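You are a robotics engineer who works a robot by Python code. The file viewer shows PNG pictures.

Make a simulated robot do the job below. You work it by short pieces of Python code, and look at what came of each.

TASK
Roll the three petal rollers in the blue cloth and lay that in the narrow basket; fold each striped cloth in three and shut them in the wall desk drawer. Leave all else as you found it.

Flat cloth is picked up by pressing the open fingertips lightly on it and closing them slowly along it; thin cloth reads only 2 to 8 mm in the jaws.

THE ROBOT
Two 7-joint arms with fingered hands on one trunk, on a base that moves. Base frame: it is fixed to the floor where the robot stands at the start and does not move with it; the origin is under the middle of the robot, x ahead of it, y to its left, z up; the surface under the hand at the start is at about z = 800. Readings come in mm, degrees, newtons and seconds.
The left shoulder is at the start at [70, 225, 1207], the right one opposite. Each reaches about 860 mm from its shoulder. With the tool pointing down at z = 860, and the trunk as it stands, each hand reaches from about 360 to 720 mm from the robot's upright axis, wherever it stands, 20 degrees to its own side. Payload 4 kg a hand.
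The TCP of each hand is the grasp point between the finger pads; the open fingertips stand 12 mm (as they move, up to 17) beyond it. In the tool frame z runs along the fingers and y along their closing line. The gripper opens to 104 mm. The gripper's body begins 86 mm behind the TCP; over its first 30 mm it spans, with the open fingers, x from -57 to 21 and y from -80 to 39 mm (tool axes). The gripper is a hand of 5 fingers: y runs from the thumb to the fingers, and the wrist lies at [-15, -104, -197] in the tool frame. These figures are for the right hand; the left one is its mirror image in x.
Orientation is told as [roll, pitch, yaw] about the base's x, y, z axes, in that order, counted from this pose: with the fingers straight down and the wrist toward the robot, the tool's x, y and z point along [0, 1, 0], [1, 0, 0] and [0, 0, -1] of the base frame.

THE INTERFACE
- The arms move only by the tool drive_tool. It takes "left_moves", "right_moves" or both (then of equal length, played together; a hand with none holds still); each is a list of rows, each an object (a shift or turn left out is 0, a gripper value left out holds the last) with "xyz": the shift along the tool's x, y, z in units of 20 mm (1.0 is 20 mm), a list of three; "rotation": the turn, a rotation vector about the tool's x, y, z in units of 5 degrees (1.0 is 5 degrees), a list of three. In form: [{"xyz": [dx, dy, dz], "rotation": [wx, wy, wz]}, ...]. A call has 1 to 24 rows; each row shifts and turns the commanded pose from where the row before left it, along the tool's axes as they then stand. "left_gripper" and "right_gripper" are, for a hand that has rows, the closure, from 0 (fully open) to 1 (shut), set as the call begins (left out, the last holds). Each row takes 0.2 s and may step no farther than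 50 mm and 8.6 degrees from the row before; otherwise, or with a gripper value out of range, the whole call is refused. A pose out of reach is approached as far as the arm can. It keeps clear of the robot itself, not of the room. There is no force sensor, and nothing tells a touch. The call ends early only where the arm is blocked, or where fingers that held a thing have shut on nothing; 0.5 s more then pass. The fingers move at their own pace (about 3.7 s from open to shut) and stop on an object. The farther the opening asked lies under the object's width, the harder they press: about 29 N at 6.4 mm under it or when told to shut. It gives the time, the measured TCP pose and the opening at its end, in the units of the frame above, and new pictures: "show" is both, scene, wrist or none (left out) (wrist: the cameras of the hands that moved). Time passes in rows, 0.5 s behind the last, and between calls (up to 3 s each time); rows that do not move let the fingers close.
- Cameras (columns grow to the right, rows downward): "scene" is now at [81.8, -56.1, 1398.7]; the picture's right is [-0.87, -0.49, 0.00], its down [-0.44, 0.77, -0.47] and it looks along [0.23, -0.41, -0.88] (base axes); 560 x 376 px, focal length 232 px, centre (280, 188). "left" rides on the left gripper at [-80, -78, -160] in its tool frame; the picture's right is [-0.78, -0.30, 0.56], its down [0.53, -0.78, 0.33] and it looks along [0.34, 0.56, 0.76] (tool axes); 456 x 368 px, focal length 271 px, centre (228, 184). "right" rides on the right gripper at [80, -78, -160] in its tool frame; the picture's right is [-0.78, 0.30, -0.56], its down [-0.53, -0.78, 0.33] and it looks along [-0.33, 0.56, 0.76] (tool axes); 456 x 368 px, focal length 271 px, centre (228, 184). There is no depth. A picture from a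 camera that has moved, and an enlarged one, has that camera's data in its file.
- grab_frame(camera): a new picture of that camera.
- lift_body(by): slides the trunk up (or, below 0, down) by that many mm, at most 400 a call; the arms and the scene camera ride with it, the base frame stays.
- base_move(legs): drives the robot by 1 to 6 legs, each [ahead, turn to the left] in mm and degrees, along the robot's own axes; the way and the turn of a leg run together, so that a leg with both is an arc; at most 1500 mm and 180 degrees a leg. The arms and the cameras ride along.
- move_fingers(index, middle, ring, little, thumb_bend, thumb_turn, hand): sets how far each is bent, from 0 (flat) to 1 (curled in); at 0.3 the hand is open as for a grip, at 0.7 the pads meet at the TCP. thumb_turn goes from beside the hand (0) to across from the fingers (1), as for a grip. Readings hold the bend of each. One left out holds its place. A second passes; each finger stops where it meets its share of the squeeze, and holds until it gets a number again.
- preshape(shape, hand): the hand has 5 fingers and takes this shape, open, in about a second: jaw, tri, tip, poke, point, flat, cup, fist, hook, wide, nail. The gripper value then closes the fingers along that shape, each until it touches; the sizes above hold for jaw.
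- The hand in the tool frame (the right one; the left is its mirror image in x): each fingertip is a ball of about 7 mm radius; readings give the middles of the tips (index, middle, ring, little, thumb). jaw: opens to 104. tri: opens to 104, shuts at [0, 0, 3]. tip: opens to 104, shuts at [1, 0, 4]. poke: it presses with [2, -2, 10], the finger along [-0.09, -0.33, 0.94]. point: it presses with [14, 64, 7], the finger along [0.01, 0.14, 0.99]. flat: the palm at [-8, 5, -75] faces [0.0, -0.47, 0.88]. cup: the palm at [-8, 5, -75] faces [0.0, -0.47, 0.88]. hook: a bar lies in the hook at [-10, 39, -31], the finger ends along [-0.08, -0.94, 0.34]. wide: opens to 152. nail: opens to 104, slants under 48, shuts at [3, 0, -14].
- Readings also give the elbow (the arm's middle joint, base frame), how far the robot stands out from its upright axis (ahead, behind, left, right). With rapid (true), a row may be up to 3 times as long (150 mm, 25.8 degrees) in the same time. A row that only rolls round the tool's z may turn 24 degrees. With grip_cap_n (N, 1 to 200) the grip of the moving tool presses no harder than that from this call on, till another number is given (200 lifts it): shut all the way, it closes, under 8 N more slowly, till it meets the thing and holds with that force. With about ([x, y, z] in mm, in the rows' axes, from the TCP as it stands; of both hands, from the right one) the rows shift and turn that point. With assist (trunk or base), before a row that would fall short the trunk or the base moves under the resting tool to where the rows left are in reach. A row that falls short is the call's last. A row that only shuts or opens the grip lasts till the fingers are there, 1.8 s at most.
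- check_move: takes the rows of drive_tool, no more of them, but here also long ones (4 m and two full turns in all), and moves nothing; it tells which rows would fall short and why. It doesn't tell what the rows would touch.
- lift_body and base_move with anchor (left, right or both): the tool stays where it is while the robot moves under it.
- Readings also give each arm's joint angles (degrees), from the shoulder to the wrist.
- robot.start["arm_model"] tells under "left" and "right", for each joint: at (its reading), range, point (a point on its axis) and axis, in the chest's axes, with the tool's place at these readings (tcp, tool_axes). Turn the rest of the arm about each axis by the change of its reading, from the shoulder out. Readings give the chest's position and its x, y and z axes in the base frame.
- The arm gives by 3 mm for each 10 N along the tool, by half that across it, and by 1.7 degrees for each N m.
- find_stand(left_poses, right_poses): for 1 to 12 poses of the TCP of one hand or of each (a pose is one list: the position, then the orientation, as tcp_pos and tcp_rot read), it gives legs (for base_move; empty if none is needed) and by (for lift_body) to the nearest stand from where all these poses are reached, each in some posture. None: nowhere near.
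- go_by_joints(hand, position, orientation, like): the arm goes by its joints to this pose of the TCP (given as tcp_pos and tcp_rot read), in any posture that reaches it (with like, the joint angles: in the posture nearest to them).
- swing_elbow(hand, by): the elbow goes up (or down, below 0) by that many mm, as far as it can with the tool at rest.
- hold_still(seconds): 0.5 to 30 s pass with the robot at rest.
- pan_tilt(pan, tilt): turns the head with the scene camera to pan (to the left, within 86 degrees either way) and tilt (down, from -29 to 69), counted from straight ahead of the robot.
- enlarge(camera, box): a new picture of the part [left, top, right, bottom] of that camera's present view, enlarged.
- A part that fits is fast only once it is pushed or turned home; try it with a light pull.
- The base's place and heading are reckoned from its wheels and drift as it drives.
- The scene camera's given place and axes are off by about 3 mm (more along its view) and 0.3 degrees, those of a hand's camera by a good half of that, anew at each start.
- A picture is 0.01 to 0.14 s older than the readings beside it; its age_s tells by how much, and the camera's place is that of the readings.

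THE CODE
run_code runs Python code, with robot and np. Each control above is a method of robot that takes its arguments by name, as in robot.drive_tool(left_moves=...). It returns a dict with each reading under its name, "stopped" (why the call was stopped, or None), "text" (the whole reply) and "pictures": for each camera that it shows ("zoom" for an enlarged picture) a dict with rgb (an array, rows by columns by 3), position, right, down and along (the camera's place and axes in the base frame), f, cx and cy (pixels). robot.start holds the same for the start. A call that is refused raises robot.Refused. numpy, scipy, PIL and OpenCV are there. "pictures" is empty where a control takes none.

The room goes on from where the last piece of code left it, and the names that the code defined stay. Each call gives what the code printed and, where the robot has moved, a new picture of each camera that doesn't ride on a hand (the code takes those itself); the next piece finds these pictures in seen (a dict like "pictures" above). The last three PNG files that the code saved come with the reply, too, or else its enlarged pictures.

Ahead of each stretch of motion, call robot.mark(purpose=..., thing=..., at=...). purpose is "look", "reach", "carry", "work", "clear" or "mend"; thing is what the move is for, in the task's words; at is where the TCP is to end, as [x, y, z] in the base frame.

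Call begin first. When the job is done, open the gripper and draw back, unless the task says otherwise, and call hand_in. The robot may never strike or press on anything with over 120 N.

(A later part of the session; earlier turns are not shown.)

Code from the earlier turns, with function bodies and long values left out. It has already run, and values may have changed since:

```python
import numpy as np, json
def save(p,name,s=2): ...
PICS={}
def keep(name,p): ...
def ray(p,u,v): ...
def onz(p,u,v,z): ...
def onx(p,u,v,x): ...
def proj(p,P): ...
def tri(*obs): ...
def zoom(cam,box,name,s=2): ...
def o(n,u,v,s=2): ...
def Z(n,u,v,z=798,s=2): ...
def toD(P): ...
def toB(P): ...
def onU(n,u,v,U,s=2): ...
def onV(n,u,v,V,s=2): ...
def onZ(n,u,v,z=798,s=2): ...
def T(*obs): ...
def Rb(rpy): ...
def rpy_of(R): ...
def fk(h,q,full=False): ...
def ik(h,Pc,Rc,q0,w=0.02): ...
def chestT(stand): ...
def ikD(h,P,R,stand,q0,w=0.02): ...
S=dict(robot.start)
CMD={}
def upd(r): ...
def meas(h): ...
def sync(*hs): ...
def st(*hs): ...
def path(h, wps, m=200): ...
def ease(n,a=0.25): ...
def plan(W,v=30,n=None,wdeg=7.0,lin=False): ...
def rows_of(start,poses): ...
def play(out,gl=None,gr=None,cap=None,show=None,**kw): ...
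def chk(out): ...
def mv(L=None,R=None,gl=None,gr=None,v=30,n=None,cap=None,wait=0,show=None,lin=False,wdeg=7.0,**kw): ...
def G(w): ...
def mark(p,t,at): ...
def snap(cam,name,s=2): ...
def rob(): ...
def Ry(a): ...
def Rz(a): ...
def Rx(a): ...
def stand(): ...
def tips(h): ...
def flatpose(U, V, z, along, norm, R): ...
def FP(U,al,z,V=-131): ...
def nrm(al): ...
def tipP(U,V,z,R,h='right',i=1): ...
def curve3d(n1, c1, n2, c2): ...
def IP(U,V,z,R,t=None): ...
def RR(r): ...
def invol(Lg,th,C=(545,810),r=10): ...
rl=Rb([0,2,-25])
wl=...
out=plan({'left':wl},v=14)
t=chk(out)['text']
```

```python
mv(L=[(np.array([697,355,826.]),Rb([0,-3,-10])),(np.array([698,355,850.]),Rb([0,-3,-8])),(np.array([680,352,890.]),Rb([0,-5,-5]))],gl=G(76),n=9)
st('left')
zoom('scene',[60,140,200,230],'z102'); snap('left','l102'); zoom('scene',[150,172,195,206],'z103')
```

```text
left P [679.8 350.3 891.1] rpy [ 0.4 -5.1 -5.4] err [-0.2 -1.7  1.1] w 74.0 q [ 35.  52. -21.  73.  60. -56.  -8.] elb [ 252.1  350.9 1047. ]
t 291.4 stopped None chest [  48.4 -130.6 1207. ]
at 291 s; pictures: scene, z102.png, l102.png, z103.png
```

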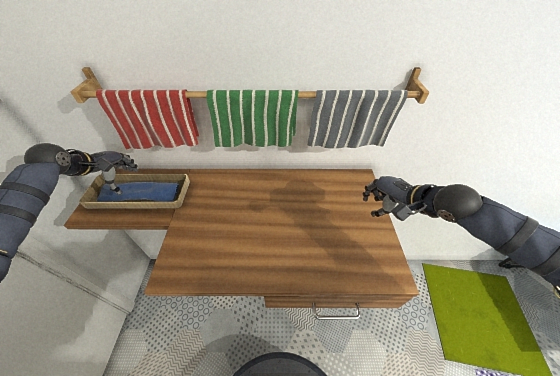

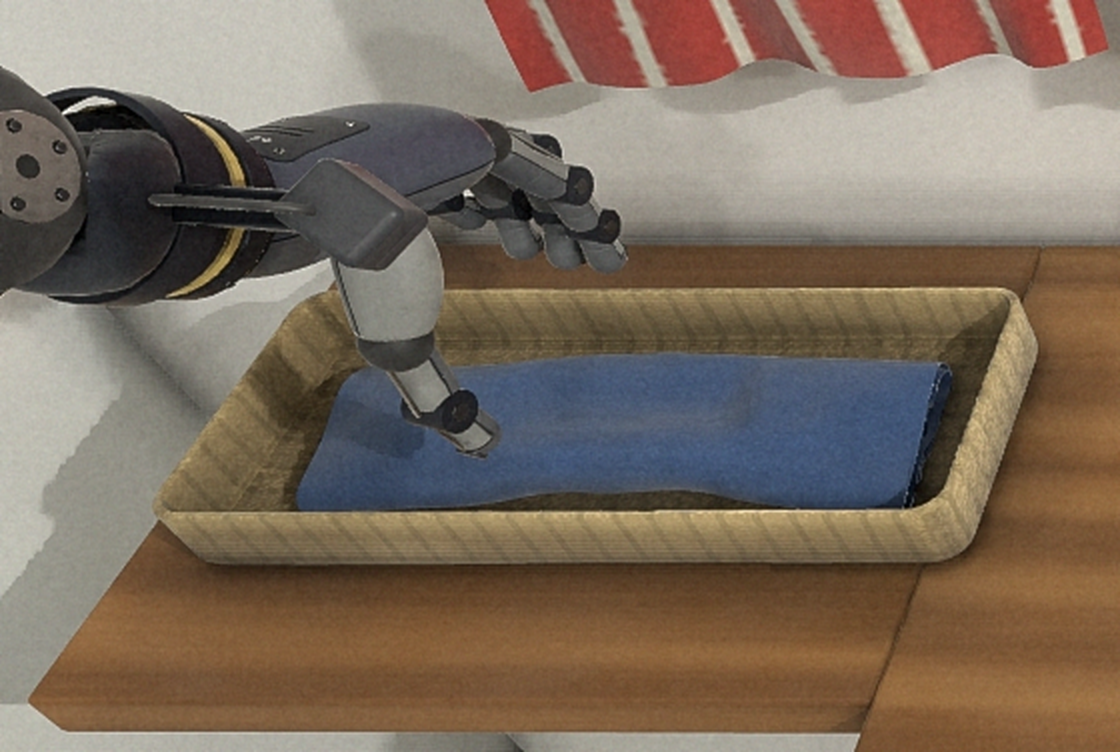

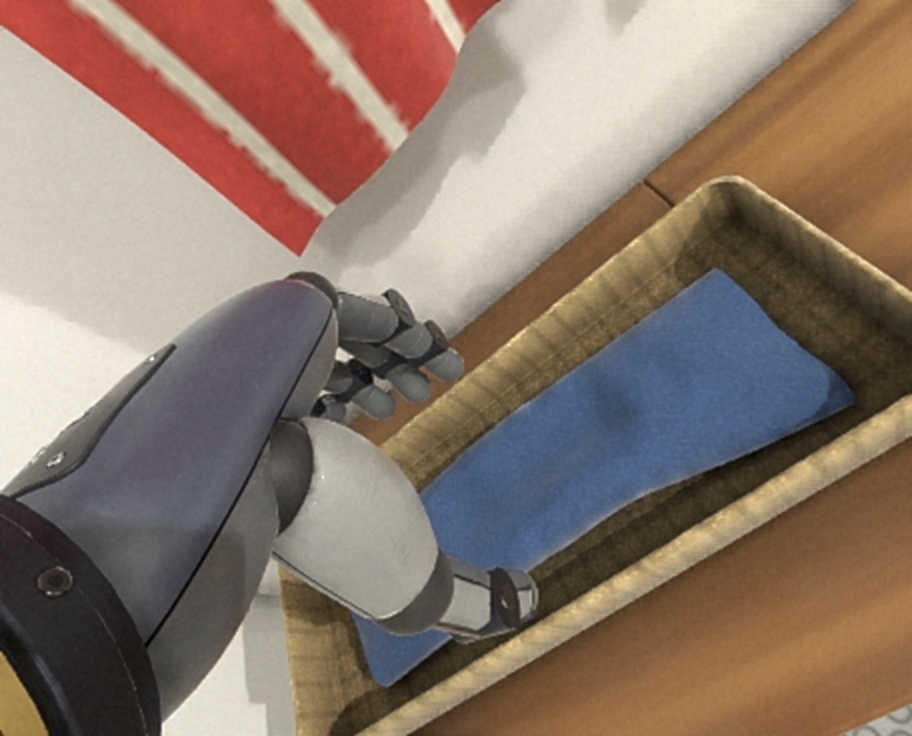

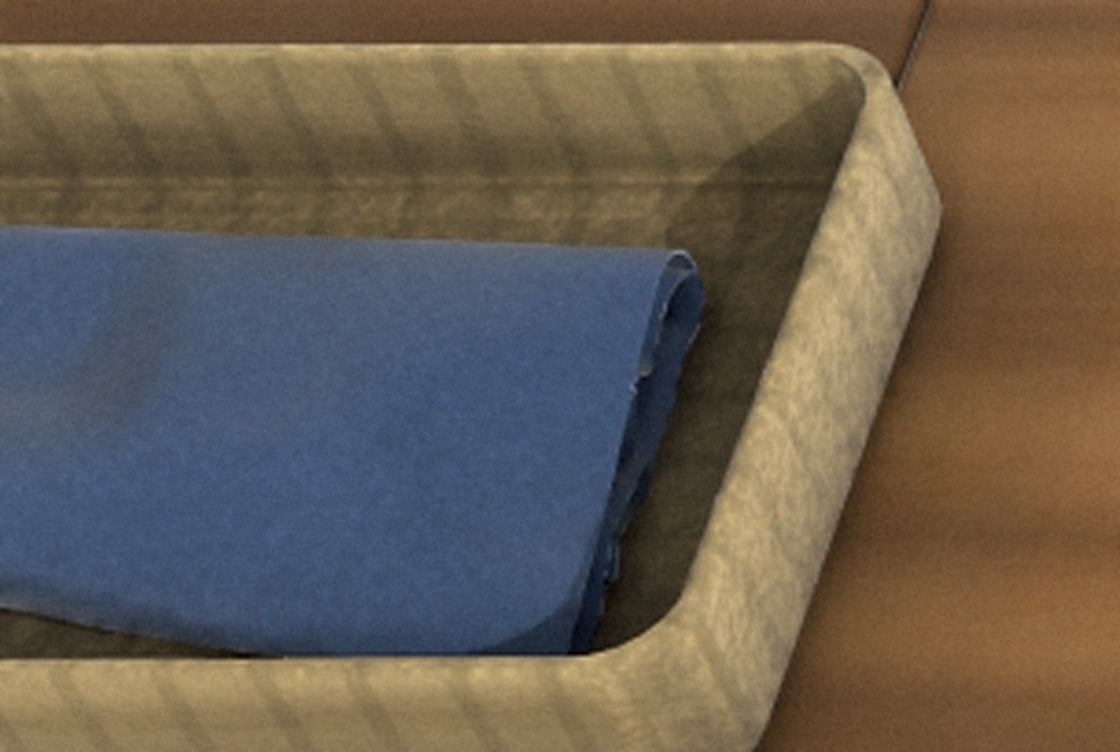

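```python
print('red FL',T(o('l97',227,262),o('z97',500,133),o('l102',301,255),o('l100',37,190)))
zoom('scene',[85,75,215,162],'z104'); zoom('scene',[190,75,320,162],'z105'); zoom('scene',[295,75,425,162],'z106')
zoom('right',[220,0,456,190],'r106')
```

```text
red FL (array([745.1, 345.9, 958.4]), [1.4, 3.8, 0.6, 4.6])
at 291 s; pictures: z105.png, z106.png, r106.png
```

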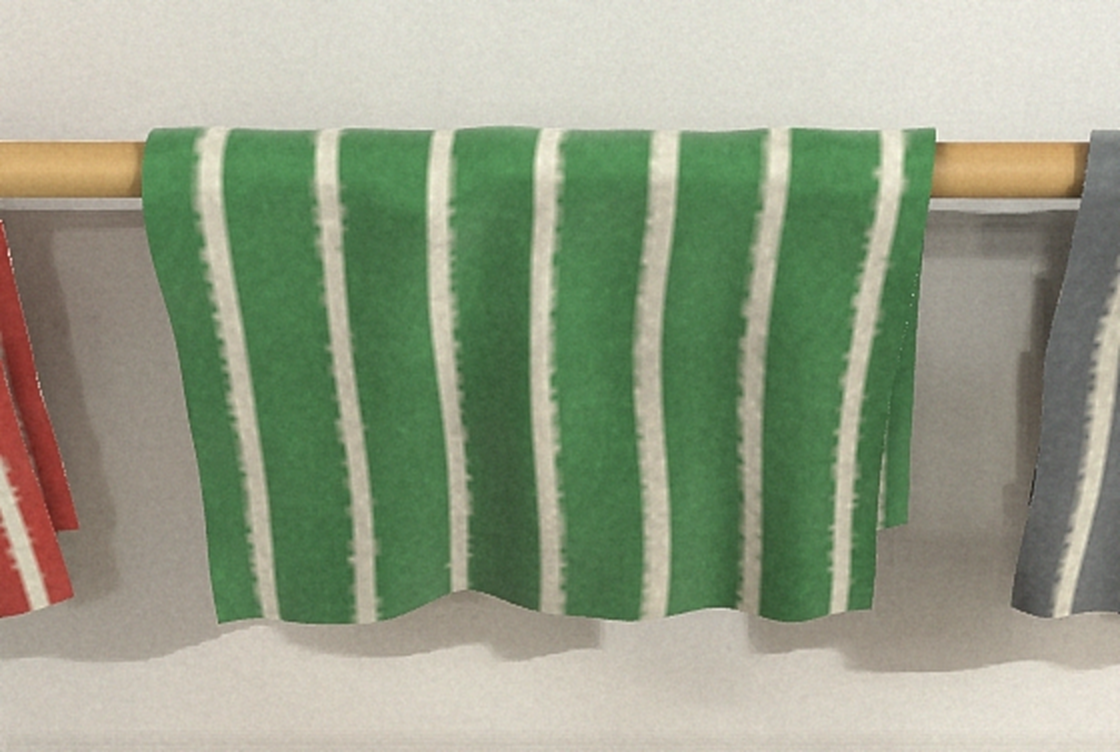

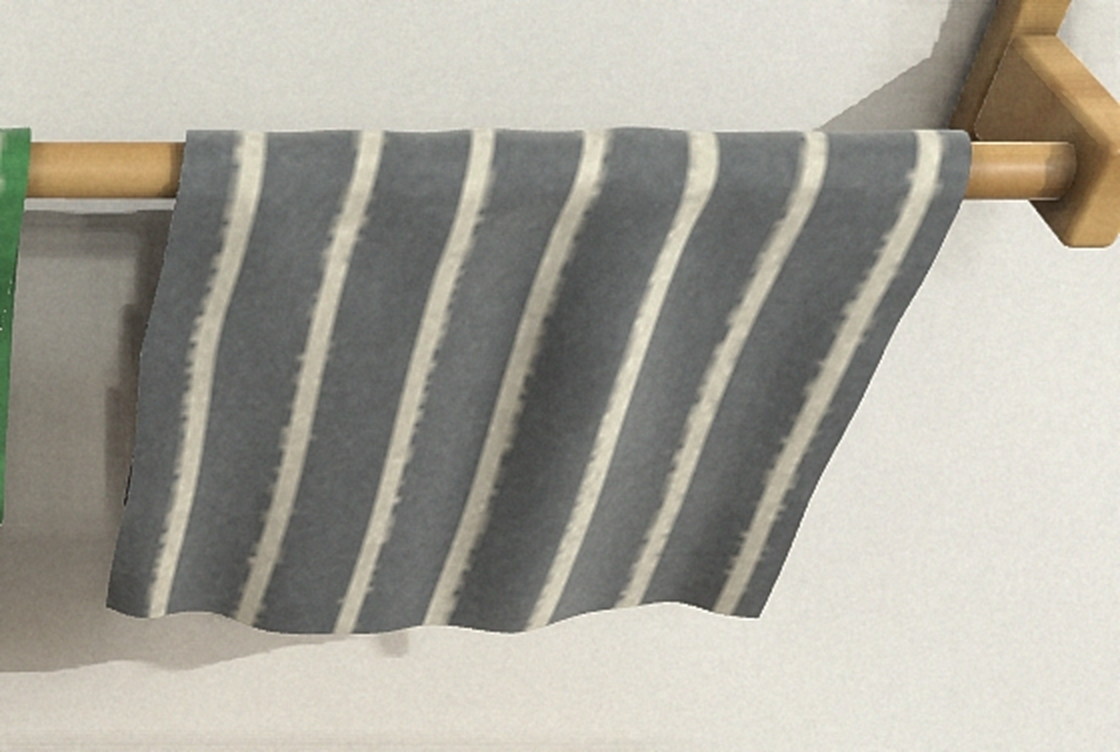

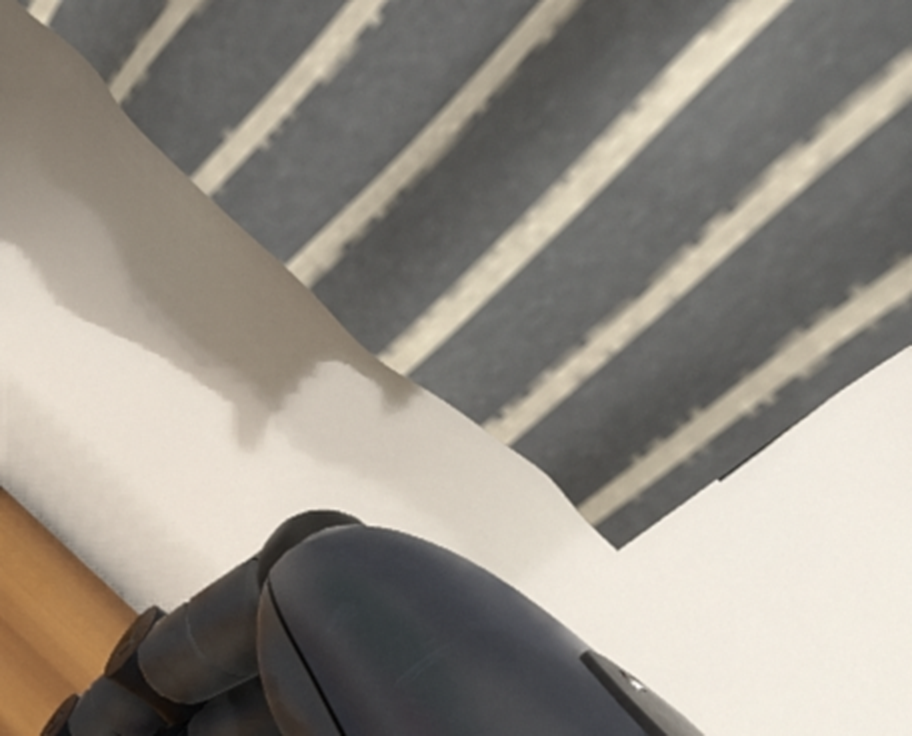

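```python
print('red FL wrist only',T(o('l97',227,262),o('l102',301,255),o('l100',37,190)))
print('red FL',T(o('l102',301,255),o('z102',528,93)), T(o('l97',227,262),o('z97',500,133)))
print('grey FR',T(o('r106',618,549),o('z106',760,617)))
for U in (770,780,790): print('grey BR',U,onU('r106',720,480,U).round(0),' red BL',onU('l97',75,180,U).round(0),' green BR',onU('z105',907,523,U).round(0),'red BR',onU('z105',78,530,U).round(0))
for U in (745,755): print(U,'green FL',onU('z105',218,624,U).round(0),'green FR',onU('z105',872,608,U).round(0),'red FR',onU('z105',73,597,U).round(0),'grey FL',onU('z105',1012,607,U).round(0))
for U in (760,765,770): print(U,'rail top',onU('z105',1000,143,U).round(0),'rail bot',onU('z105',1000,198,U).round(0),'cloth top',onU('z105',600,129,U).round(0))
print(list(PICS.keys()))
for n in ('z7','z8','z9'): print(n,toD(PICS[n]['position']).round(0))
```

```text
red FL wrist only (array([746.7, 345.7, 957. ]), [0.4, 1.0, 1.0])
red FL (array([740.7, 344.5, 962.3]), [2.9, 2.8]) (array([742.5, 345.4, 960.7]), [2.6, 2.2])
grey FR (array([ 749.1, -444.9,  971.5]), [0.1, 0.2])
grey BR 770 [ 770. -452.  996.]  red BL [ 770.  348. 1008.]  green BR [ 770. -175.  996.] red BR [770. 120. 992.]
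grey BR 780 [ 780. -455.  994.]  red BL [ 780.  350. 1005.]  green BR [ 780. -176.  989.] red BR [780. 124. 985.]
grey BR 790 [ 790. -458.  992.]  red BL [ 790.  351. 1003.]  green BR [ 790. -176.  982.] red BR [790. 128. 978.]
745 green FL [745.  70. 970.] green FR [ 745. -162.  978.] red FR [745. 118. 982.] grey FL [ 745. -212.  979.]
755 green FL [755.  73. 962.] green FR [ 755. -163.  970.] red FR [755. 123. 974.] grey FL [ 755. -213.  971.]
760 rail top [ 760. -195. 1139.] rail bot [ 760. -197. 1122.] cloth top [ 760.  -76. 1143.]
765 rail top [ 765. -196. 1136.] rail bot [ 765. -197. 1119.] cloth top [ 765.  -76. 1140.]
770 rail top [ 770. -196. 1134.] rail bot [ 770. -198. 1116.] cloth top [ 770.  -75. 1138.]
['s0', 'l0', 'r0', 'z0', 's1', 'z1', 'z2', 'z3', 's2', 'z4', 'l1', 'z5', 's3', 'z6', 'l2', 'r2', 'z7', 'z8', 'z9', 'l3', 'r3', 'l4', 'r4', 'l5', 'r5', 'z10', 'r6', 'z11', 'r7', 'r8', 'l8', 'z12', 'r9', 'l9', 'z13', 'z14', 'r10', 'l10', 'z15', 'r11', 'l11', 'z16', 'r12', 'r13', 'l13', 'z17', 'r14', 'l14', 'z18', 'r15', 'l15', 'z19', 'r16', 'l16', 'z20', 'r17', 'z21', 'r18', 'l18', 'z22', 'r19', 'l19', 'z23', 'z24', 'z25', 'z26', 'r20', 'l20', 'r21', 'l21', 'z27', 'r22', 'l22', 'z28', 'r23', 'r24', 'l24', 'z29', 'r25', 'l25', 'z30', 'z31', 'z32', 'r26', 'l26', 'z33', 'z34', 'z35', 'z36', 'l27', 'z37', 'l28', 'r28', 'z38', 'z39', 'z40', 'z41', 'l29', 'r29', 'z42', 'l30', 'r30', 'z43', 'z44', 'r31', 'z45', 'r32', 'l32', 'z46', 'r33', 'l33', 'z47', 'z48', 'z49', 'z50', 'r34', 'l34', 'r35', 'l35', 'z51', 'z52', 'z53', 'z54', 'r36', 'l36', 'z55', 'r37', 'l37', 'z56', 'r38', 'l38', 'z57', 'r39', 'l39', 'z58', 'r40', 'l40', 'z59', 'r41', 'l41', 'r42', 'l42', 'z60', 'r43', 'l43', 'z61', 'l44', 'r45', 'l45', 'z62', 'z63', 'z64', 'z65', 'l46', 'r46', 'l47', 'r47', 'z66',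 'l48', 'r48', 'z67', 'l49', 'r49', 'z68', 'l50', 'r50', 'z69', 'z70', 'z71', 'z72', 'l51', 'r51', 'z73', 'z74', 'z75', 'l52', 'r52', 'z76', 'l53', 'r53', 'z77', 'z80', 'l80', 'r80', 'z81', 'l81', 'z82', 'r82', 'l82', 'z83', 'r83', 'l83', 'z84', 'r84', 'l84', 'r85', 'z85', 'l85', 'r86', 'z87', 'r87', 'l87', 'z88', 'r88', 'l88', 'z89', 'r89', 'l89', 'z90', 'r90', 'l90', 'r91', 'z91', 'r92', 'l92', 'r93', 'l93', 'z93', 'r94', 'l94', 'z94', 'r95', 'l95', 'r96', 'l96', 'z96', 'z97', 'l97', 'z98', 'z99', 'z100', 'l100', 'z101', 'l101', 'z102', 'l102', 'z103', 'z104', 'z105', 'z106', 'r106']
z7 [ 177. -130. 1416.]
z8 [ 177. -130. 1416.]
z9 [ 177. -130. 1416.]
at 291 s; pictures: none, as the robot has not moved
```

```python
zoom('scene',[255,280,425,340],'z107')
```

```text
at 291 s; pictures: z107.png
```

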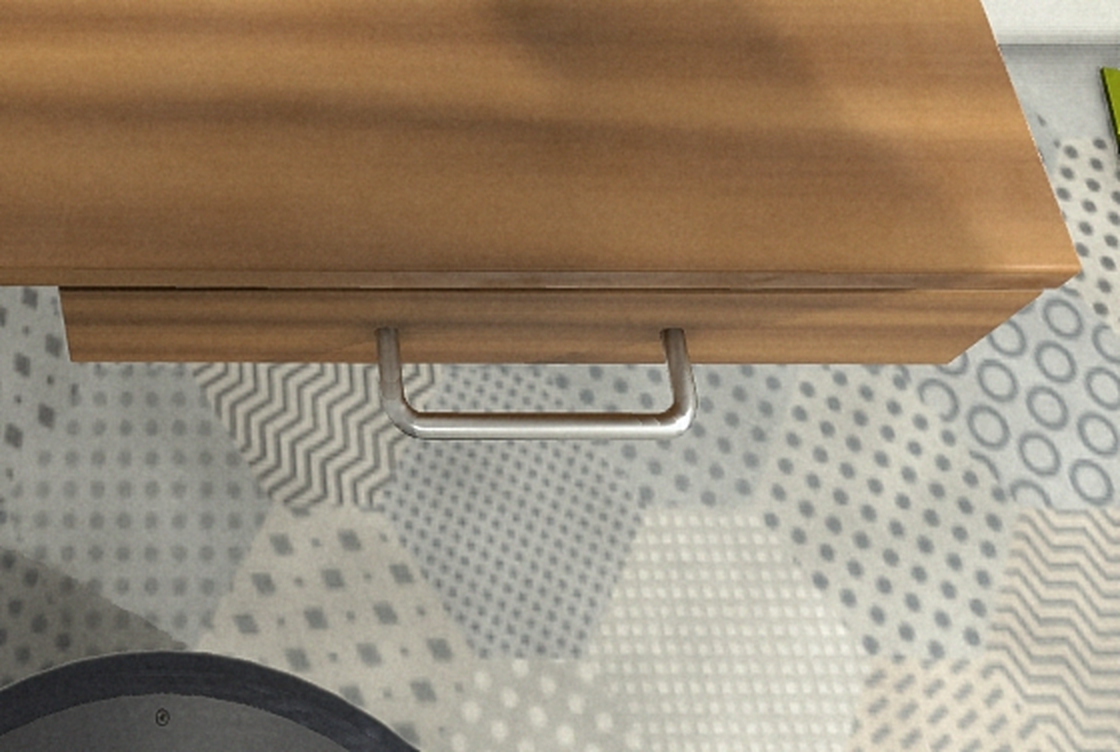

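```python
for nm,p in [('postL',(387,331)),('postR',(674,331)),('topL',(60,289)),('topR',(1042,290)),('botL',(70,361)),('botR',(948,363))]:
    print(nm,onU('z107',*p,372).round(0))
print('desk edge',onZ('z107',600,270,800).round(0), 'under',onU('z107',600,288,371).round(0))
for z in (712,720,725): print('bar',z,onZ('z107',550,425,z).round(0),onZ('z107',550,412,z).round(0),onZ('z107',550,438,z).round(0))
print(T(o('z107',387,331),o('r82',263,626)))
qL=np.array([30,25,-35,100,20,-80,40.]); qR=np.array([30,25,-40,100,20,-80,45.])
cl={'red':(332,135),'green':(52,-148),'grey':(-230,-425)}
def ev(sd,P,R,h):
    q,e1,e2,el,wr=ikD(h,P,R,sd,qL if h=='left' else qR)
    return e1+e2*3,q,el,wr
for pos in [(-40,-60),(-20,-60),(-60,-100),(-80,-200)]:
  print('pos',pos)
  for c,(vl,vr) in cl.items():
    best=None
    for hd in range(-35,36,5):
        sd=(pos[0],pos[1],hd,1207)
        a=ev(sd,[762,vl,1140],Rx(-8)@Rb([0,-35,0]),'left'); b=ev(sd,[762,vr,1140],Rx(8)@Rb([0,-35,0]),'right')
        sc=a[0]+b[0]-min(a[1][3],b[1][3])*0.1
        if best is None or sc<best[0]: best=(sc,hd,a,b)
    print(' ',c,best[1],round(best[2][0],1),best[2][1].round(),round(best[3][0],1),best[3][1].round())
```

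```text
postL [ 372. -224.  717.]
postR [ 372. -345.  719.]
topL [372. -88. 772.]
topR [ 372. -478.  775.]
botL [372. -87. 671.]
botR [ 372. -479.  673.]
desk edge [ 371. -297.  800.] under [ 371. -301.  779.]
bar 712 [ 338. -289.  712.] [ 343. -289.  712.] [ 333. -288.  712.]
bar 720 [ 336. -287.  720.] [ 341. -288.  720.] [ 331. -286.  720.]
bar 725 [ 335. -286.  725.] [ 339. -286.  725.] [ 330. -285.  725.]
(array([ 369.5, -223.6,  726.5]), [0.9, 1.0])
pos (-40, -60)
  red 10 0.0 [ 72.  18. -24.  46.  43. -42.  -3.] 0.0 [ 81. -14. -50.  35.  -8. -58.  67.]
  green 0 0.0 [ 65.  11. -34.  72.   8. -59.  39.] 0.0 [ 67.  10. -38.  71.   8. -59.  43.]
  grey -10 0.0 [ 77. -11. -46.  44. -10. -61.  63.] 0.0 [ 72.  19. -30.  50.  42. -42.   5.]
pos (-20, -60)
  red 15 0.0 [ 73.  13. -26.  46.  43. -42.  -3.] 0.0 [ 74.  -5. -47.  55. -10. -69.  64.]
  green 0 0.0 [ 62.  13. -34.  78.   8. -62.  40.] 0.0 [ 64.  12. -38.  77.   7. -62.  44.]
  grey -10 0.0 [ 74.  -9. -45.  53. -11. -66.  62.] 0.0 [ 69.  22. -30.  59.  40. -45.   9.]
pos (-60, -100)
  red 15 14.7 [ 89.   6. -25.   7.  66. -30. -34.] 1.4 [ 91. -20. -61.  10.   3. -46.  73.]
  green 0 0.0 [ 66.  14. -33.  67.  13. -54.  34.] 0.0 [ 71.   4. -41.  60.   5. -55.  46.]
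  grey -10 0.0 [ 76.  -6. -43.  47.  -8. -59.  59.] 0.0 [ 75.  14. -33.  45.  38. -40.   8.]
pos (-80, -200)
  red 30 140.5 [ 87.  -5. -32.   7.  78. -18. -42.] 22.3 [ 91. -11. -60.   7.  -2. -47.  77.]
  green 5 0.0 [ 72.  13. -31.  50.  26. -43.  19.] 0.0 [ 77.  -3. -44.  46.  -1. -53.  54.]
  grey -5 0.0 [ 74.  -1. -40.  50.  -2. -54.  50.] 0.0 [ 73.  12. -36.  51.  25. -43.  25.]
at 291 s; pictures: none, as the robot has not moved
```

```python
def emu(h,P,R,sd):
    # the same pose relative to the body, told in the present stand
    c0=stand(); Rr=Rz(c0[2]-sd[2]); return Rr@(np.array(P,float)-np.array([sd[0],sd[1],0]))+np.array([c0[0],c0[1],c0[3]-sd[3]]), Rr@R
def emuchk(seq,sd):
    a={}
    for h,ws in seq.items(): a[h+'_moves']=rows_of(CMD[h],[emu(h,P,R,sd) for P,R in ws])
    return robot.check_move(**a)['text']
for sd in [(-40,-60,-20,1207),(-40,-60,-35,1207),(-50,-70,-28,1250)]:
    print(sd)
    seq={'left':[],'right':[]}
    for (U,z,p) in [(400,1040,-10),(330,1000,0),(330,910,0),(221,810,15),(285,775,5),(330,700,0)]:
        for h,V,s in (('left',-188,-1),('right',-381,1)):
            R=Rx(8*s)@Rb([0,p,0]); e,q,el,wr=ev(sd,[U,V,z],R,h); seq[h].append(([U,V,z],R))
            print('  ',h,U,z,round(e,1),q.round(),el.round(),round(np.hypot(*(wr[:2]-sd[:2]))))
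    print(emuchk(seq,sd)[:700])
```

```text
(-40, -60, -20, 1207)
   left 400 1040 0.0 [  90.   21.  -89.  127.   47. -112.  121.] [ 433.  111. 1206.] 316
   right 400 1040 0.0 [ 40.  38. -25. 124.  47. -87.  31.] [  56. -542. 1015.] 471
   left 330 1000 0.0 [  86.   16.  -90.  131.   53. -112.  130.] [ 430.   88. 1183.] 279
   right 330 1000 0.0 [ 33.  44. -22. 130.  54. -92.  33.] [  10. -555. 1012.] 450
   left 330 910 0.0 [  67.   18.  -92.  128.   31. -112.  123.] [ 407.  106. 1079.] 279
   right 330 910 0.0 [ 21.  47. -29. 127.  45. -76.  31.] [ -37. -551.  998.] 450
   left 221 810 0.0 [   4.    5.  -60.  124.  -15. -109.   75.] [136. 129. 878.] 227
   right 221 810 0.0 [  9.  59. -36. 128.  46. -68.  33.] [-104. -569. 1030.] 423
   left 285 775 0.0 [  4.   9. -57. 117. -21. -97.  75.] [148. 146. 880.] 253
   right 285 775 0.0 [ 10.  51. -40. 118.  36. -57.  31.] [ -86. -548.  997.] 435
   left 330 700 0.0 [  4.  10. -55. 102. -26. -80.  80.] [148. 155. 881.] 279
   right 330 700 0.0 [ 13.  43. -46. 101.  30. -43.  29.] [ -61. -520.  965.] 450
every row is in reach
left fingertips at the last pose, as now bent (base frame): [[395.0, -301.0, 697.0], [396.0, -284.0, 694.0], [399.0, -267.0, 696.0], [401.0, -250.0, 708.0], [305.0, -289.0, 696.0]]
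right fingertips at the last pose, as now bent (base frame): [[362.0, -485.0, 696.0], [334.0, -499.0, 745.0], [330.0, -516.0, 750.0], [328.0, -528.0, 756.0], [316.0, -482.0, 697.0]]
(-40, -60, -35, 1207)
   left 400 1040 0.0 [ 100.   37.  -98.  139.   56. -112.  135.] [ 474.   76. 1252.] 316
   right 400 1040 0.0 [ 50.  19. -37. 110.  44. -86.  24.] [  39. -507. 1015.] 471
   left 330 1000 7.5 [  93.   30.  -96.  141.   62. -112.  145.] [ 473.   35. 1222.] 284
   right 330 1000 0.0 [ 45.  25. -37. 118.  49. -93.  26.] [   0. -518. 1002.] 450
   left 330 910 0.0 [  76.   31. -102.  139.   39. -112.  142.] [ 466.   49. 1130.] 279
   right 330 910 0.0 [ 35.  28. -42. 115.  43. -80.  22.] [ -43. -506.  972.] 450
   left 221 810 0.0 [  -4.   12.  -51.  133.  -19. -111.   81.] [168. 133. 881.] 227
   right 221 810 0.0 [ 23.  37. -45. 118.  44. -80.  20.] [-122. -508.  964.] 423
   left 285 775 0.0 [  -4.   16.  -49.  126.  -24. -100.   82.] [185. 152. 886.] 253
   right 285 775 0.0 [ 23.  33. -48. 108.  38. -65.  18.] [-104. -493.  951.] 435
   left 330 700 0.0 [ -4.  18. -46. 111. -27. -83.  87.] [188. 163. 889.] 279
   right 330 700 0.0 [ 24.  27. -53.  90.  35. -47.  14.] [ -79. -470.  936.] 450
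every row is in reach
left fingertips at the last pose, as now bent (base frame): [[424.0, -191.0, 697.0], [420.0, -174.0, 694.0], [418.0, -157.0, 696.0], [416.0, -140.0, 708.0], [333.0, -202.0, 697.0]]
right fingertips at the last pose, as now bent (base frame): [[439.0, -377.0, 696.0], [415.0, -398.0, 745.0], [416.0, -415.0, 751.0], [417.0, -427.0, 756.0], [394.0, -386.0, 697.0]]
(-50, -70, -28, 1250)
   left 400 1040 0.0 [  85.   32.  -94.  134.   41. -112.  126.] [ 447.  101. 1225.] 323
   right 400 1040 0.0 [ 42.  27. -36. 115.  41. -81.  27.] [  28. -524. 1038.] 470
   left 330 1000 0.0 [  80.   28.  -95.  137.   46. -112.  134.] [ 443.   76. 1197.] 286
   right 330 1000 0.0 [ 36.  33. -35. 122.  46. -87.  28.] [ -14. -535. 1030.] 448
   left 330 910 0.0 [  11.   13.  -49.  131.  -19. -112.   71.] [212. 114. 934.] 286
   right 330 910 0.0 [ 27.  35. -40. 116.  39. -73.  25.] [ -53. -525. 1010.] 448
   left 221 810 0.0 [  -4.   12.  -53.  125.  -16. -101.   79.] [136. 149. 924.] 233
   right 221 810 0.0 [ 16.  43. -45. 117.  40. -71.  24.] [-121. -530. 1013.] 419
   left 285 775 0.0 [ -2.  15. -51. 116. -23. -90.  80.] [150. 158. 927.] 259
   right 285 775 0.0 [ 18.  38. -48. 106.  34. -57.  22.] [ -99. -513.  996.] 433
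   left 330 700 0.0 [ -1.  15. -49.  99. -27. -74.  86.] [156. 155. 927.] 286
   right 330 700 0.0 [ 20.  30. -53.  86.  31. -40.  20.] [ -66. -488.  978.] 448
every row is in reach
left fingertips at the last pose, as now bent (base frame): [[423.0, -232.0, 654.0], [422.0, -216.0, 651.0], [422.0, -198.0, 653.0], [422.0, -181.0, 665.0], [332.0, -233.0, 653.0]]
right fingertips at the last pose, as now bent (base frame): [[416.0, -419.0, 653.0], [390.0, -437.0, 702.0], [388.0, -454.0, 708.0], [388.0, -466.0, 713.0], [370.0, -423.0, 654.0]]
at 291 s; pictures: scene
```

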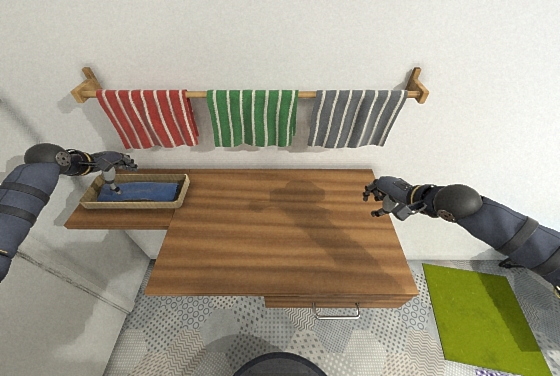

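```python
mark('look','wall desk drawer',[336,-285,721])
r=upd(robot.pan_tilt(pan=0,tilt=69))
snap('scene','s108')
```

```text
at 293 s; pictures: scene, s108.png
```

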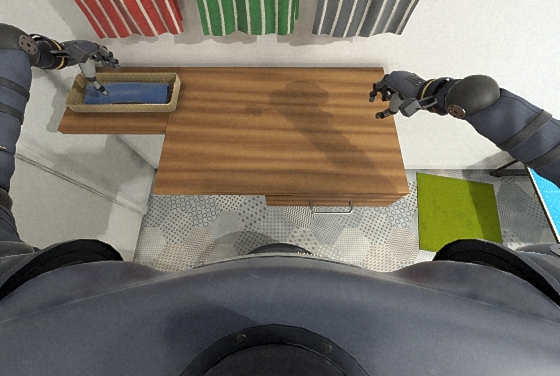

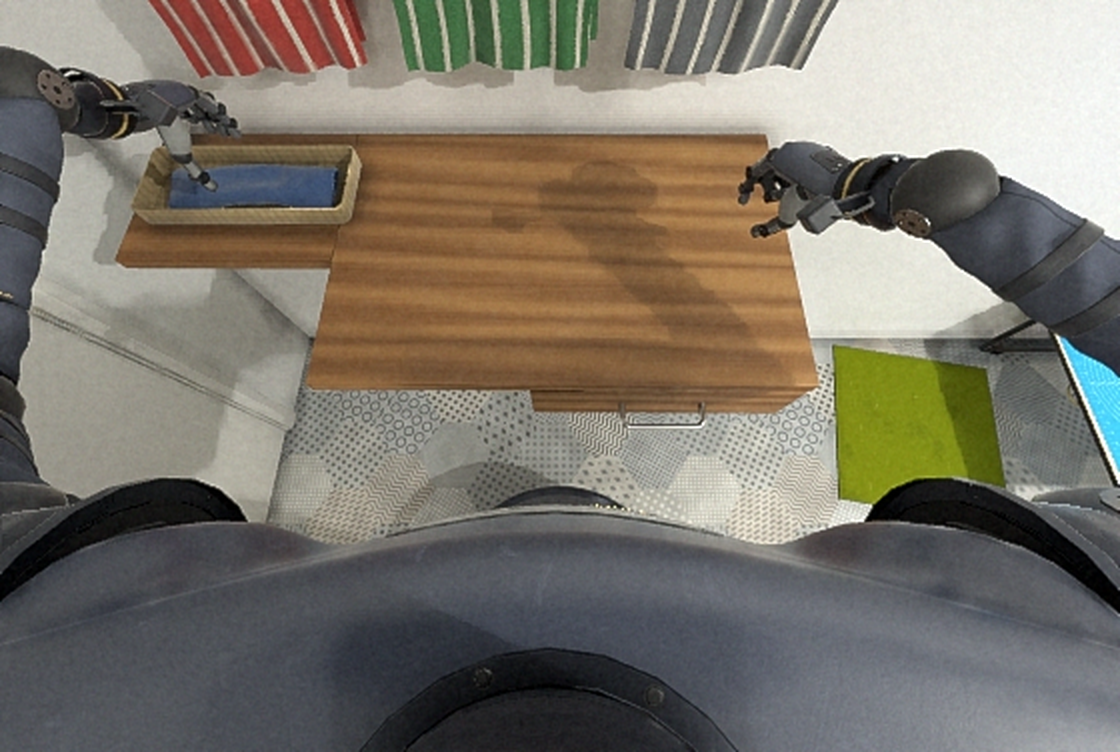

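```python
c0=stand(); print(c0)
def probe(h,pts,R):
    ws=[(np.array([c0[0]+x,c0[1]+y,z]),R) for x,y,z in pts]
    return robot.check_move(**{h+'_moves':rows_of(CMD[h],ws)})['text']
print(probe('right',[(330,-150,800)]+[(x,0,720) for x in (330,260,220,200,180,160,140,120,100,80,60,40)],Rb([0,45,20]))[:900])
print(probe('right',[(330,-300,800)]+[(0,y,720) for y in (-330,-260,-220,-200,-180,-160,-140,-120,-100,-80,-60)],Rb([0,0,90]))[:900])
```

```text
(np.float64(48.497193360281344), np.float64(-130.56210107138858), np.float64(0.20000000000000284), np.float64(1207.0000000000002))
every row is in reach
right fingertips at the last pose, as now bent (base frame): [[40.0, -158.0, 701.0], [56.0, -168.0, 756.0], [59.0, -184.0, 764.0], [62.0, -195.0, 770.0], [8.0, -156.0, 734.0]]
right hand would fall short: row 6, 7, 8, 9, 10, 11, 12 (row 6: the arm would meet the robot's body; short by 16.0 mm and 0.0 degrees; another posture of the arm reaches the last pose; with assist the robot looks for a place from which the rows are in reach)
right fingertips at the last pose, as now bent (base frame): [[-25.0, -174.0, 716.0], [-28.0, -203.0, 767.0], [-14.0, -212.0, 775.0], [-4.0, -217.0, 782.0], [-43.0, -216.0, 717.0]]
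at 293 s; pictures: scene
```

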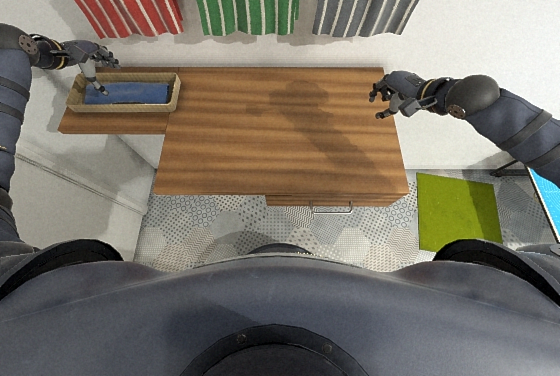

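```python
print(probe('right',[(330,-150,800)]+[(x,0,720) for x in (260,120,60,40,20,0,-20,-40,-60,-80,-100)],Rb([0,45,20]))[:500])
print(probe('right',[(330,-150,900)]+[(x,0,900) for x in (260,220,180,160,140,120,100,80,60,40)],Rb([0,60,20]))[:500])
for sd in [(-30,-50,0,1207),(-40,-60,-10,1207),(-40,-60,10,1207)]:
    seq={'right':[([400,-330,880],Rb([0,-20,0])),([310,-285,780],Rb([0,-32,0]))]+[([U,-285,723],Rb([0,-32,0])) for U in (338,280,220,160,100,60)]}
    print(sd,emuchk(seq,sd)[:300])
    q=qR
    for P,R in seq['right']:
        q,e1,e2,el,wr=ikD('right',P,R,sd,q); print('   ',P,e1,q.round(),el.round())
```

```text
right hand would fall short: row 9, 10, 11, 12 (row 9: the arm would meet the robot's body; short by 11.0 mm and 0.0 degrees; no clear posture reaches the last pose from here; it does with the base -100.0 mm ahead and 0.0 to the left; with assist the robot looks for a place from which the rows are in reach)
right fingertips at the last pose, as now bent (base frame): [[-88.0, -101.0, 701.0], [-72.0, -111.0, 756.0], [-69.0, -128.0, 764.0], [-66.0, -139.0, 770.0], [-120.0, -99.0, 734.0]]
right hand would fall short: row 9, 10, 11 (row 9: the arm would meet the robot's body; short by 5.0 mm and 0.0 degrees; the last pose is in reach with the trunk moved by 100.0 mm; with assist the robot looks for a place from which the rows are in reach)
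right fingertips at the last pose, as now bent (base frame): [[35.0, -158.0, 878.0], [65.0, -169.0, 927.0], [69.0, -185.0, 934.0], [74.0, -196.0, 938.0], [12.0, -156.0, 918.0]]
(-30, -50, 0, 1207) every row is in reach
right fingertips at the last pose, as now bent (base frame): [[-2.0, -400.0, 731.0], [-51.0, -389.0, 760.0], [-64.0, -401.0, 765.0], [-72.0, -409.0, 771.0], [-38.0, -384.0, 708.0]]
    [400, -330, 880] 0.0 [-21.  45.  -4. 137.   5. -55.  42.] [ -25. -508.  983.]
    [310, -285, 780] 0.0 [-46.  12.  -2. 126. -32. -13.  41.] [-180. -343.  970.]
    [338, -285, 723] 0.0 [-38.   8.  -1. 113. -33.  -7.  41.] [-147. -321.  938.]
    [280, -285, 723] 0.0 [-48.   3.   3. 115. -35.   2.  39.] [-192. -292.  972.]
    [220, -285, 723] 0.0 [-57.  -3.   7. 116. -35.  12.  36.] [-226. -261. 1011.]
    [160, -285, 723] 0.0 [-63. -15.  16. 115. -50.  29.  46.] [-237. -195. 1045.]
    [100, -285, 723] 15.4 [-63. -20.  26. 107. -51.  47.  46.] [-231. -170. 1049.]
    [60, -285, 723] 23.1 [-63. -20.  30.  99. -47.  58.  43.] [-232. -171. 1049.]
(-40, -60, -10, 1207) every row is in reach
right fingertips at the last pose, as now bent (base frame): [[55.0, -388.0, 731.0], [5.0, -385.0, 760.0], [-6.0, -399.0, 765.0], [-13.0, -408.0, 771.0], [17.0, -378.0, 708.0]]
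    [400, -330, 880] 0.0 [  7.  47. -33. 130.   5. -59.  47.] [  -8. -533.  979.]
    [310, -285, 780] 0.0 [-28.  31. -26. 123. -46. -30.  65.] [-158. -434.  947.]
    [338, -285, 723] 0.0 [-24.  24. -24. 109. -53. -21.  69.] [-137. -399.  920.]
    [280, -285, 723] 0.0 [-37.  19. -16. 114. -64. -13.  72.] [-198. -362.  943.]
    [220, -285, 723] 0.0 [-44.  28. -22. 116. -91. -22. 104.] [-225. -407.  982.]
    [160, -285, 723] 0.0 [ -51.   36.  -27.  116. -104.  -33.  119.] [-239. -441. 1020.]
    [100, -285, 723] 0.0 [ -57.   40.  -31.  114. -113.  -43.  127.] [-249. -460. 1051.]
    [60, -285, 723] 0.0 [ -60.   42.  -33.  112. -117.  -49.  132.] [-254. -467. 1067.]
(-40, -60, 10, 1207) every row is in reach
right fingertips at the last pose, as now bent (base frame): [[-33.0, -395.0, 731.0], [-80.0, -375.0, 760.0], [-94.0, -385.0, 765.0], [-104.0, -391.0, 771.0], [-66.0, -373.0, 708.0]]
    [400, -330, 880] 0.0 [-35.  31.  15. 140.   8. -54.  31.] [ -45. -465.  966.]
    [310, -285, 780] 0.0 [-52.  -1.   9. 127. -10.  -7.  17.] [-178. -308.  989.]
    [338, -285, 723] 0.0 [-43.  -1.   9. 114. -11.  -2.  17.] [-142. -302.  954.]
    [280, -285, 723] 0.0 [-52.  -5.   9. 116. -11.   6.  16.] [-181. -290.  991.]
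    [220, -285, 723] 0.0 [-61.  -8.  10. 116. -11.  15.  15.] [-212. -278. 1032.]
    [160, -285, 723] 11.7 [-63. -20.  21. 110. -40.  33.  39.] [-216. -212. 1049.]
    [100, -285, 723] 29.6 [-63. -20.  26.  98. -35.  51.  35.] [-217. -213. 1049.]
    [60, -285, 723] 35.0 [-63. -20.  29.  90. -32.  62.  32.] [-217. -214. 1049.]
at 293 s; pictures: scene
```

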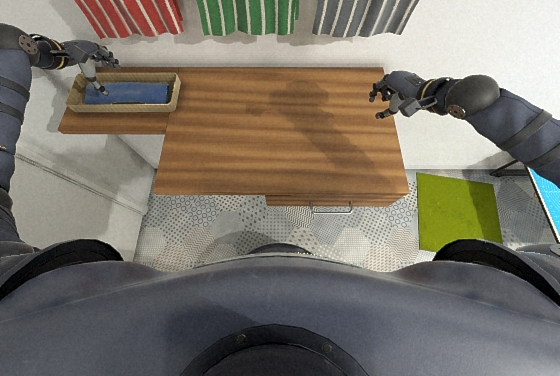

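```python
rr=Rb([0,-28,0])
ws=[(np.array(p,float),R) for p,R in [([430,-330,890],Rb([0,-15,8])),([335,-290,830],Rb([0,-22,0])),([325,-285,770],rr)]+[([U,-285,719],rr) for U in (339,290,240,190,140,100)]]
print(robot.check_move(right_moves=rows_of(CMD['right'],ws))['text'][:600])
q=np.array(S['right_joint angles'])
for P,R in ws:
    q,e1,e2,el,wr=ikD('right',P,R,stand(),q); print('   ',P,e1,q.round(),el.round(),wr.round())
for sd in [(-140,-230,0,1207),(-140,-130,0,1207),(-80,-130,0,1207)]:
    print(sd,emuchk({'right':ws},sd)[:200])
    q=np.array(S['right_joint angles'])
    for P,R in ws:
        q,e1,e2,el,wr=ikD('right',P,R,sd,q); print('   ',P,e1,q.round(),el.round(),wr.round())
```

```text
right hand would fall short: row 1, 2, 3 (row 1: joint 4 at its end (1 is at the shoulder); short by 16.0 mm and 2.0 degrees; another posture of the arm reaches the last pose; with assist the robot looks for a place from which the rows are in reach)
right fingertips at the last pose, as now bent (base frame): [[-5.0, -312.0, 726.0], [-52.0, -301.0, 759.0], [-64.0, -313.0, 764.0], [-73.0, -321.0, 770.0], [-42.0, -295.0, 705.0]]
    [ 430. -330.  890.] 25.6 [ -8.  55. -27. 141.   5. -61.  52.] [ 112. -619. 1009.] [ 304. -377. 1037.]
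    [ 335. -290.  830.] 6.0 [-34.  40. -42. 141. -54. -61.  71.] [ -13. -558.  982.] [ 162. -303.  964.]
    [ 325. -285.  770.] 0.0 [-35.  39. -45. 128. -70. -55.  88.] [ -20. -552.  981.] [ 140. -300.  895.]
    [ 339. -285.  719.] 0.0 [-30.  36. -45. 117. -73. -52.  95.] [  -8. -537.  962.] [ 154. -300.  844.]
    [ 290. -285.  719.] 0.0 [-36.  37. -48. 117. -81. -55. 101.] [ -29. -544.  980.] [ 105. -300.  844.]
    [ 240. -285.  719.] 0.0 [-41.  39. -51. 116. -89. -59. 107.] [ -47. -550.  998.] [  55. -300.  844.]
    [ 190. -285.  719.] 0.0 [-46.  39. -55. 114. -97. -64. 112.] [ -62. -552. 1013.] [   5. -300.  844.]
    [ 140. -285.  719.] 0.0 [ -49.   39.  -58.  110. -103.  -70.  117.] [ -75. -551. 1025.] [ -45. -300.  844.]
    [ 100. -285.  719.] 0.0 [ -52.   38.  -61.  105. -107.  -74.  121.] [ -86. -547. 1032.] [ -85. -300.  844.]
(-140, -230, 0, 1207) every row is in reach
right fingertips at the last pose, as now bent (base frame): [[208.0, -296.0, 726.0], [161.0, -285.0, 759.0], [149.0, -297.0, 764.0], [140.0, -306.0, 770.0], [171.0, -280.0, 706.
    [ 430. -330.  890.] 0.0 [ 36.  32. -52. 111.   9. -72.  51.] [ 110. -614.  980.] [ 282. -366. 1054.]
    [ 335. -290.  830.] 0.0 [ 20.  26. -62. 118. -24. -78.  68.] [  41. -586.  925.] [ 164. -305.  974.]
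    [ 325. -285.  770.] 0.0 [ 15.  26. -67. 108. -40. -70.  80.] [  15. -584.  915.] [ 140. -300.  895.]
    [ 339. -285.  719.] 0.0 [ 15.  24. -68.  97. -43. -63.  87.] [  17. -571.  910.] [ 154. -300.  844.]
    [ 290. -285.  719.] 0.0 [ 10.  26. -70. 103. -48. -67.  89.] [ -11. -581.  907.] [ 105. -300.  844.]
    [ 240. -285.  719.] 0.0 [  5.  27. -73. 107. -54. -71.  90.] [ -39. -589.  907.] [  55. -300.  844.]
    [ 190. -285.  719.] 0.0 [ -0.  29. -76. 110. -60. -75.  92.] [ -66. -595.  908.] [   5. -300.  844.]
    [ 140. -285.  719.] 0.0 [ -5.  29. -80. 111. -66. -78.  94.] [ -92. -600.  911.] [ -45. -300.  844.]
    [ 100. -285.  719.] 0.0 [ -9.  30. -83. 111. -71. -81.  96.] [-113. -601.  914.] [ -85. -300.  844.]
(-140, -130, 0, 1207) every row is in reach
right fingertips at the last pose, as now bent (base frame): [[168.0, -388.0, 726.0], [121.0, -377.0, 758.0], [109.0, -389.0, 764.0], [100.0, -397.0, 770.0], [131.0, -371.0, 705.
    [ 430. -330.  890.] 0.0 [ 31.  47. -45. 114.  19. -61.  47.] [  65. -585. 1012.] [ 282. -366. 1054.]
    [ 335. -290.  830.] 0.0 [ 10.  41. -48. 124. -18. -66.  66.] [ -13. -560.  954.] [ 164. -305.  974.]
    [ 325. -285.  770.] 0.0 [  3.  38. -51. 115. -38. -56.  78.] [ -44. -546.  939.] [ 140. -300.  895.]
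    [ 339. -285.  719.] 0.0 [  3.  34. -52. 103. -43. -50.  85.] [ -41. -527.  927.] [ 154. -300.  844.]
    [ 290. -285.  719.] 0.0 [ -3.  37. -53. 108. -49. -53.  88.] [ -73. -539.  933.] [ 105. -300.  844.]
    [ 240. -285.  719.] 0.0 [-10.  39. -54. 113. -56. -56.  91.] [-103. -549.  942.] [  55. -300.  844.]
    [ 190. -285.  719.] 0.0 [-16.  41. -56. 116. -63. -59.  95.] [-131. -557.  953.] [   5. -300.  844.]
    [ 140. -285.  719.] 0.0 [-22.  42. -59. 117. -71. -62. 100.] [-155. -564.  965.] [ -45. -300.  844.]
    [ 100. -285.  719.] 0.0 [-26.  43. -61. 117. -77. -65. 103.] [-173. -567.  976.] [ -85. -300.  844.]
(-80, -130, 0, 1207) every row is in reach
right fingertips at the last pose, as now bent (base frame): [[113.0, -364.0, 726.0], [66.0, -353.0, 758.0], [54.0, -365.0, 764.0], [45.0, -373.0, 770.0], [76.0, -347.0, 705.0]]
    [ 430. -330.  890.] 0.0 [ 23.  52. -43. 125.  15. -64.  52.] [  87. -605. 1014.] [ 282. -366. 1054.]
    [ 335. -290.  830.] 0.0 [  1.  44. -50. 132. -26. -69.  69.] [   8. -573.  959.] [ 164. -305.  974.]
    [ 325. -285.  770.] 0.0 [ -5.  41. -54. 121. -46. -60.  83.] [ -19. -561.  949.] [ 140. -300.  895.]
    [ 339. -285.  719.] 0.0 [ -3.  38. -54. 110. -50. -54.  89.] [ -14. -544.  936.] [ 154. -300.  844.]
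    [ 290. -285.  719.] 0.0 [-10.  40. -56. 113. -57. -57.  93.] [ -43. -554.  945.] [ 105. -300.  844.]
    [ 240. -285.  719.] 0.0 [-16.  42. -58. 116. -64. -60.  97.] [ -70. -561.  956.] [  55. -300.  844.]
    [ 190. -285.  719.] 0.0 [-21.  43. -61. 117. -72. -64. 101.] [ -93. -567.  968.] [   5. -300.  844.]
    [ 140. -285.  719.] 0.0 [-27.  44. -64. 117. -79. -68. 105.] [-115. -571.  980.] [ -45. -300.  844.]
    [ 100. -285.  719.] 0.0 [-30.  44. -67. 116. -85. -71. 108.] [-130. -571.  988.] [ -85. -300.  844.]
at 293 s; pictures: scene
```

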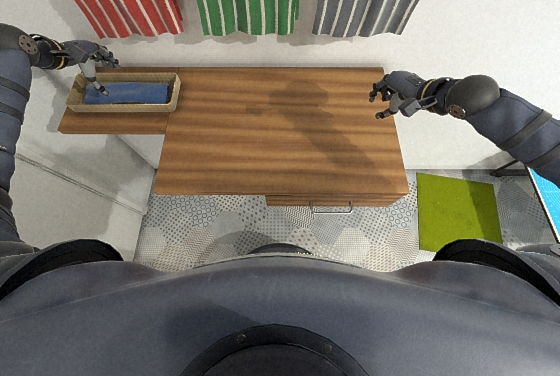

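```python
mark('reach','wall desk drawer',[339,-285,719])
t0=S['clock']; r=upd(robot.base_move(legs=[[-136,0]])); print(r['stopped'],S['clock']-t0,rob()); sync('left','right')
upd(robot.preshape(shape='jaw',hand='right'))
st('left'); st('right')
rr=Rb([0,-28,0])
wr=[(np.array([370,-325,860.]),Rb([0,-20,6])),(np.array([318,-287,800.]),rr),(np.array([316,-285,775.]),rr)]
wl=[(np.array([520,345,930.]),Rb([0,-12,-4])),(np.array([500,335,975.]),Rx(-6)@Rb([0,-22,0])),(np.array([495,332,990.]),Rx(-8)@Rb([0,-25,0]))]
out=plan({'left':wl,'right':wr},v=26); t=chk(out)['text']; print(len(out['left']),t[:200])
if 'short' not in t:
    play(out,gr=G(40)); st('left'); st('right')
    snap('scene','s109'); snap('right','r109')
```

```text
None 1.8999999999999773 (np.float64(-85.51664976282909), np.float64(-133.1983581480704), np.float64(0.40000000000000213))
left P [546.8 350.2 891.5] rpy [ 0.4 -5.1 -5.3] err [-0.7  0.   0.6] w 74.0 q [ 35.  52. -21.  73.  60. -56.  -8.] elb [ 119.1  349.7 1047. ]
t 295.4 stopped None chest [ -84.  -131.4 1207. ]
right P [ 438.1 -380.2  903.9] rpy [  6.8 -12.3  18.8] err [-0.6  0.1  0.4] w 94.8 q [ 28.  66. -43. 117.  48. -41.  32.] elb [  69.7 -653.1 1087. ]
t 295.4 stopped None chest [ -84.  -131.4 1207. ]
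11 every row is in reach
left fingertips at the last pose, as now bent (base frame): [[624.0, 82.0, 1007.0], [631.0, 97.0, 1004.0], [637.0, 113.0, 1006.0], [639.0, 131.0, 1017.0], [548.0, 116.0, 969.0]]

left P [494.6 332.3 990.8] rpy [ -8.8 -24.6   3.9] err [-0.4  0.3  0.8] w 74.0 q [  4.  64.   4. 101.  60. -40.  16.] elb [  12.6  392.  1066. ]
t 298.2 stopped None chest [ -84.1 -131.4 1206.4]
right P [ 315.5 -284.8  775.7] rpy [  0.1 -28.1  -0. ] err [-0.5  0.2  0.7] w 40.8 q [-11.  38. -47. 123. -46. -57.  78.] elb [ -49.7 -549.7  941. ]
t 298.2 stopped None chest [ -84.1 -131.4 1206.4]
at 298 s; pictures: scene, s109.png, r109.png
```

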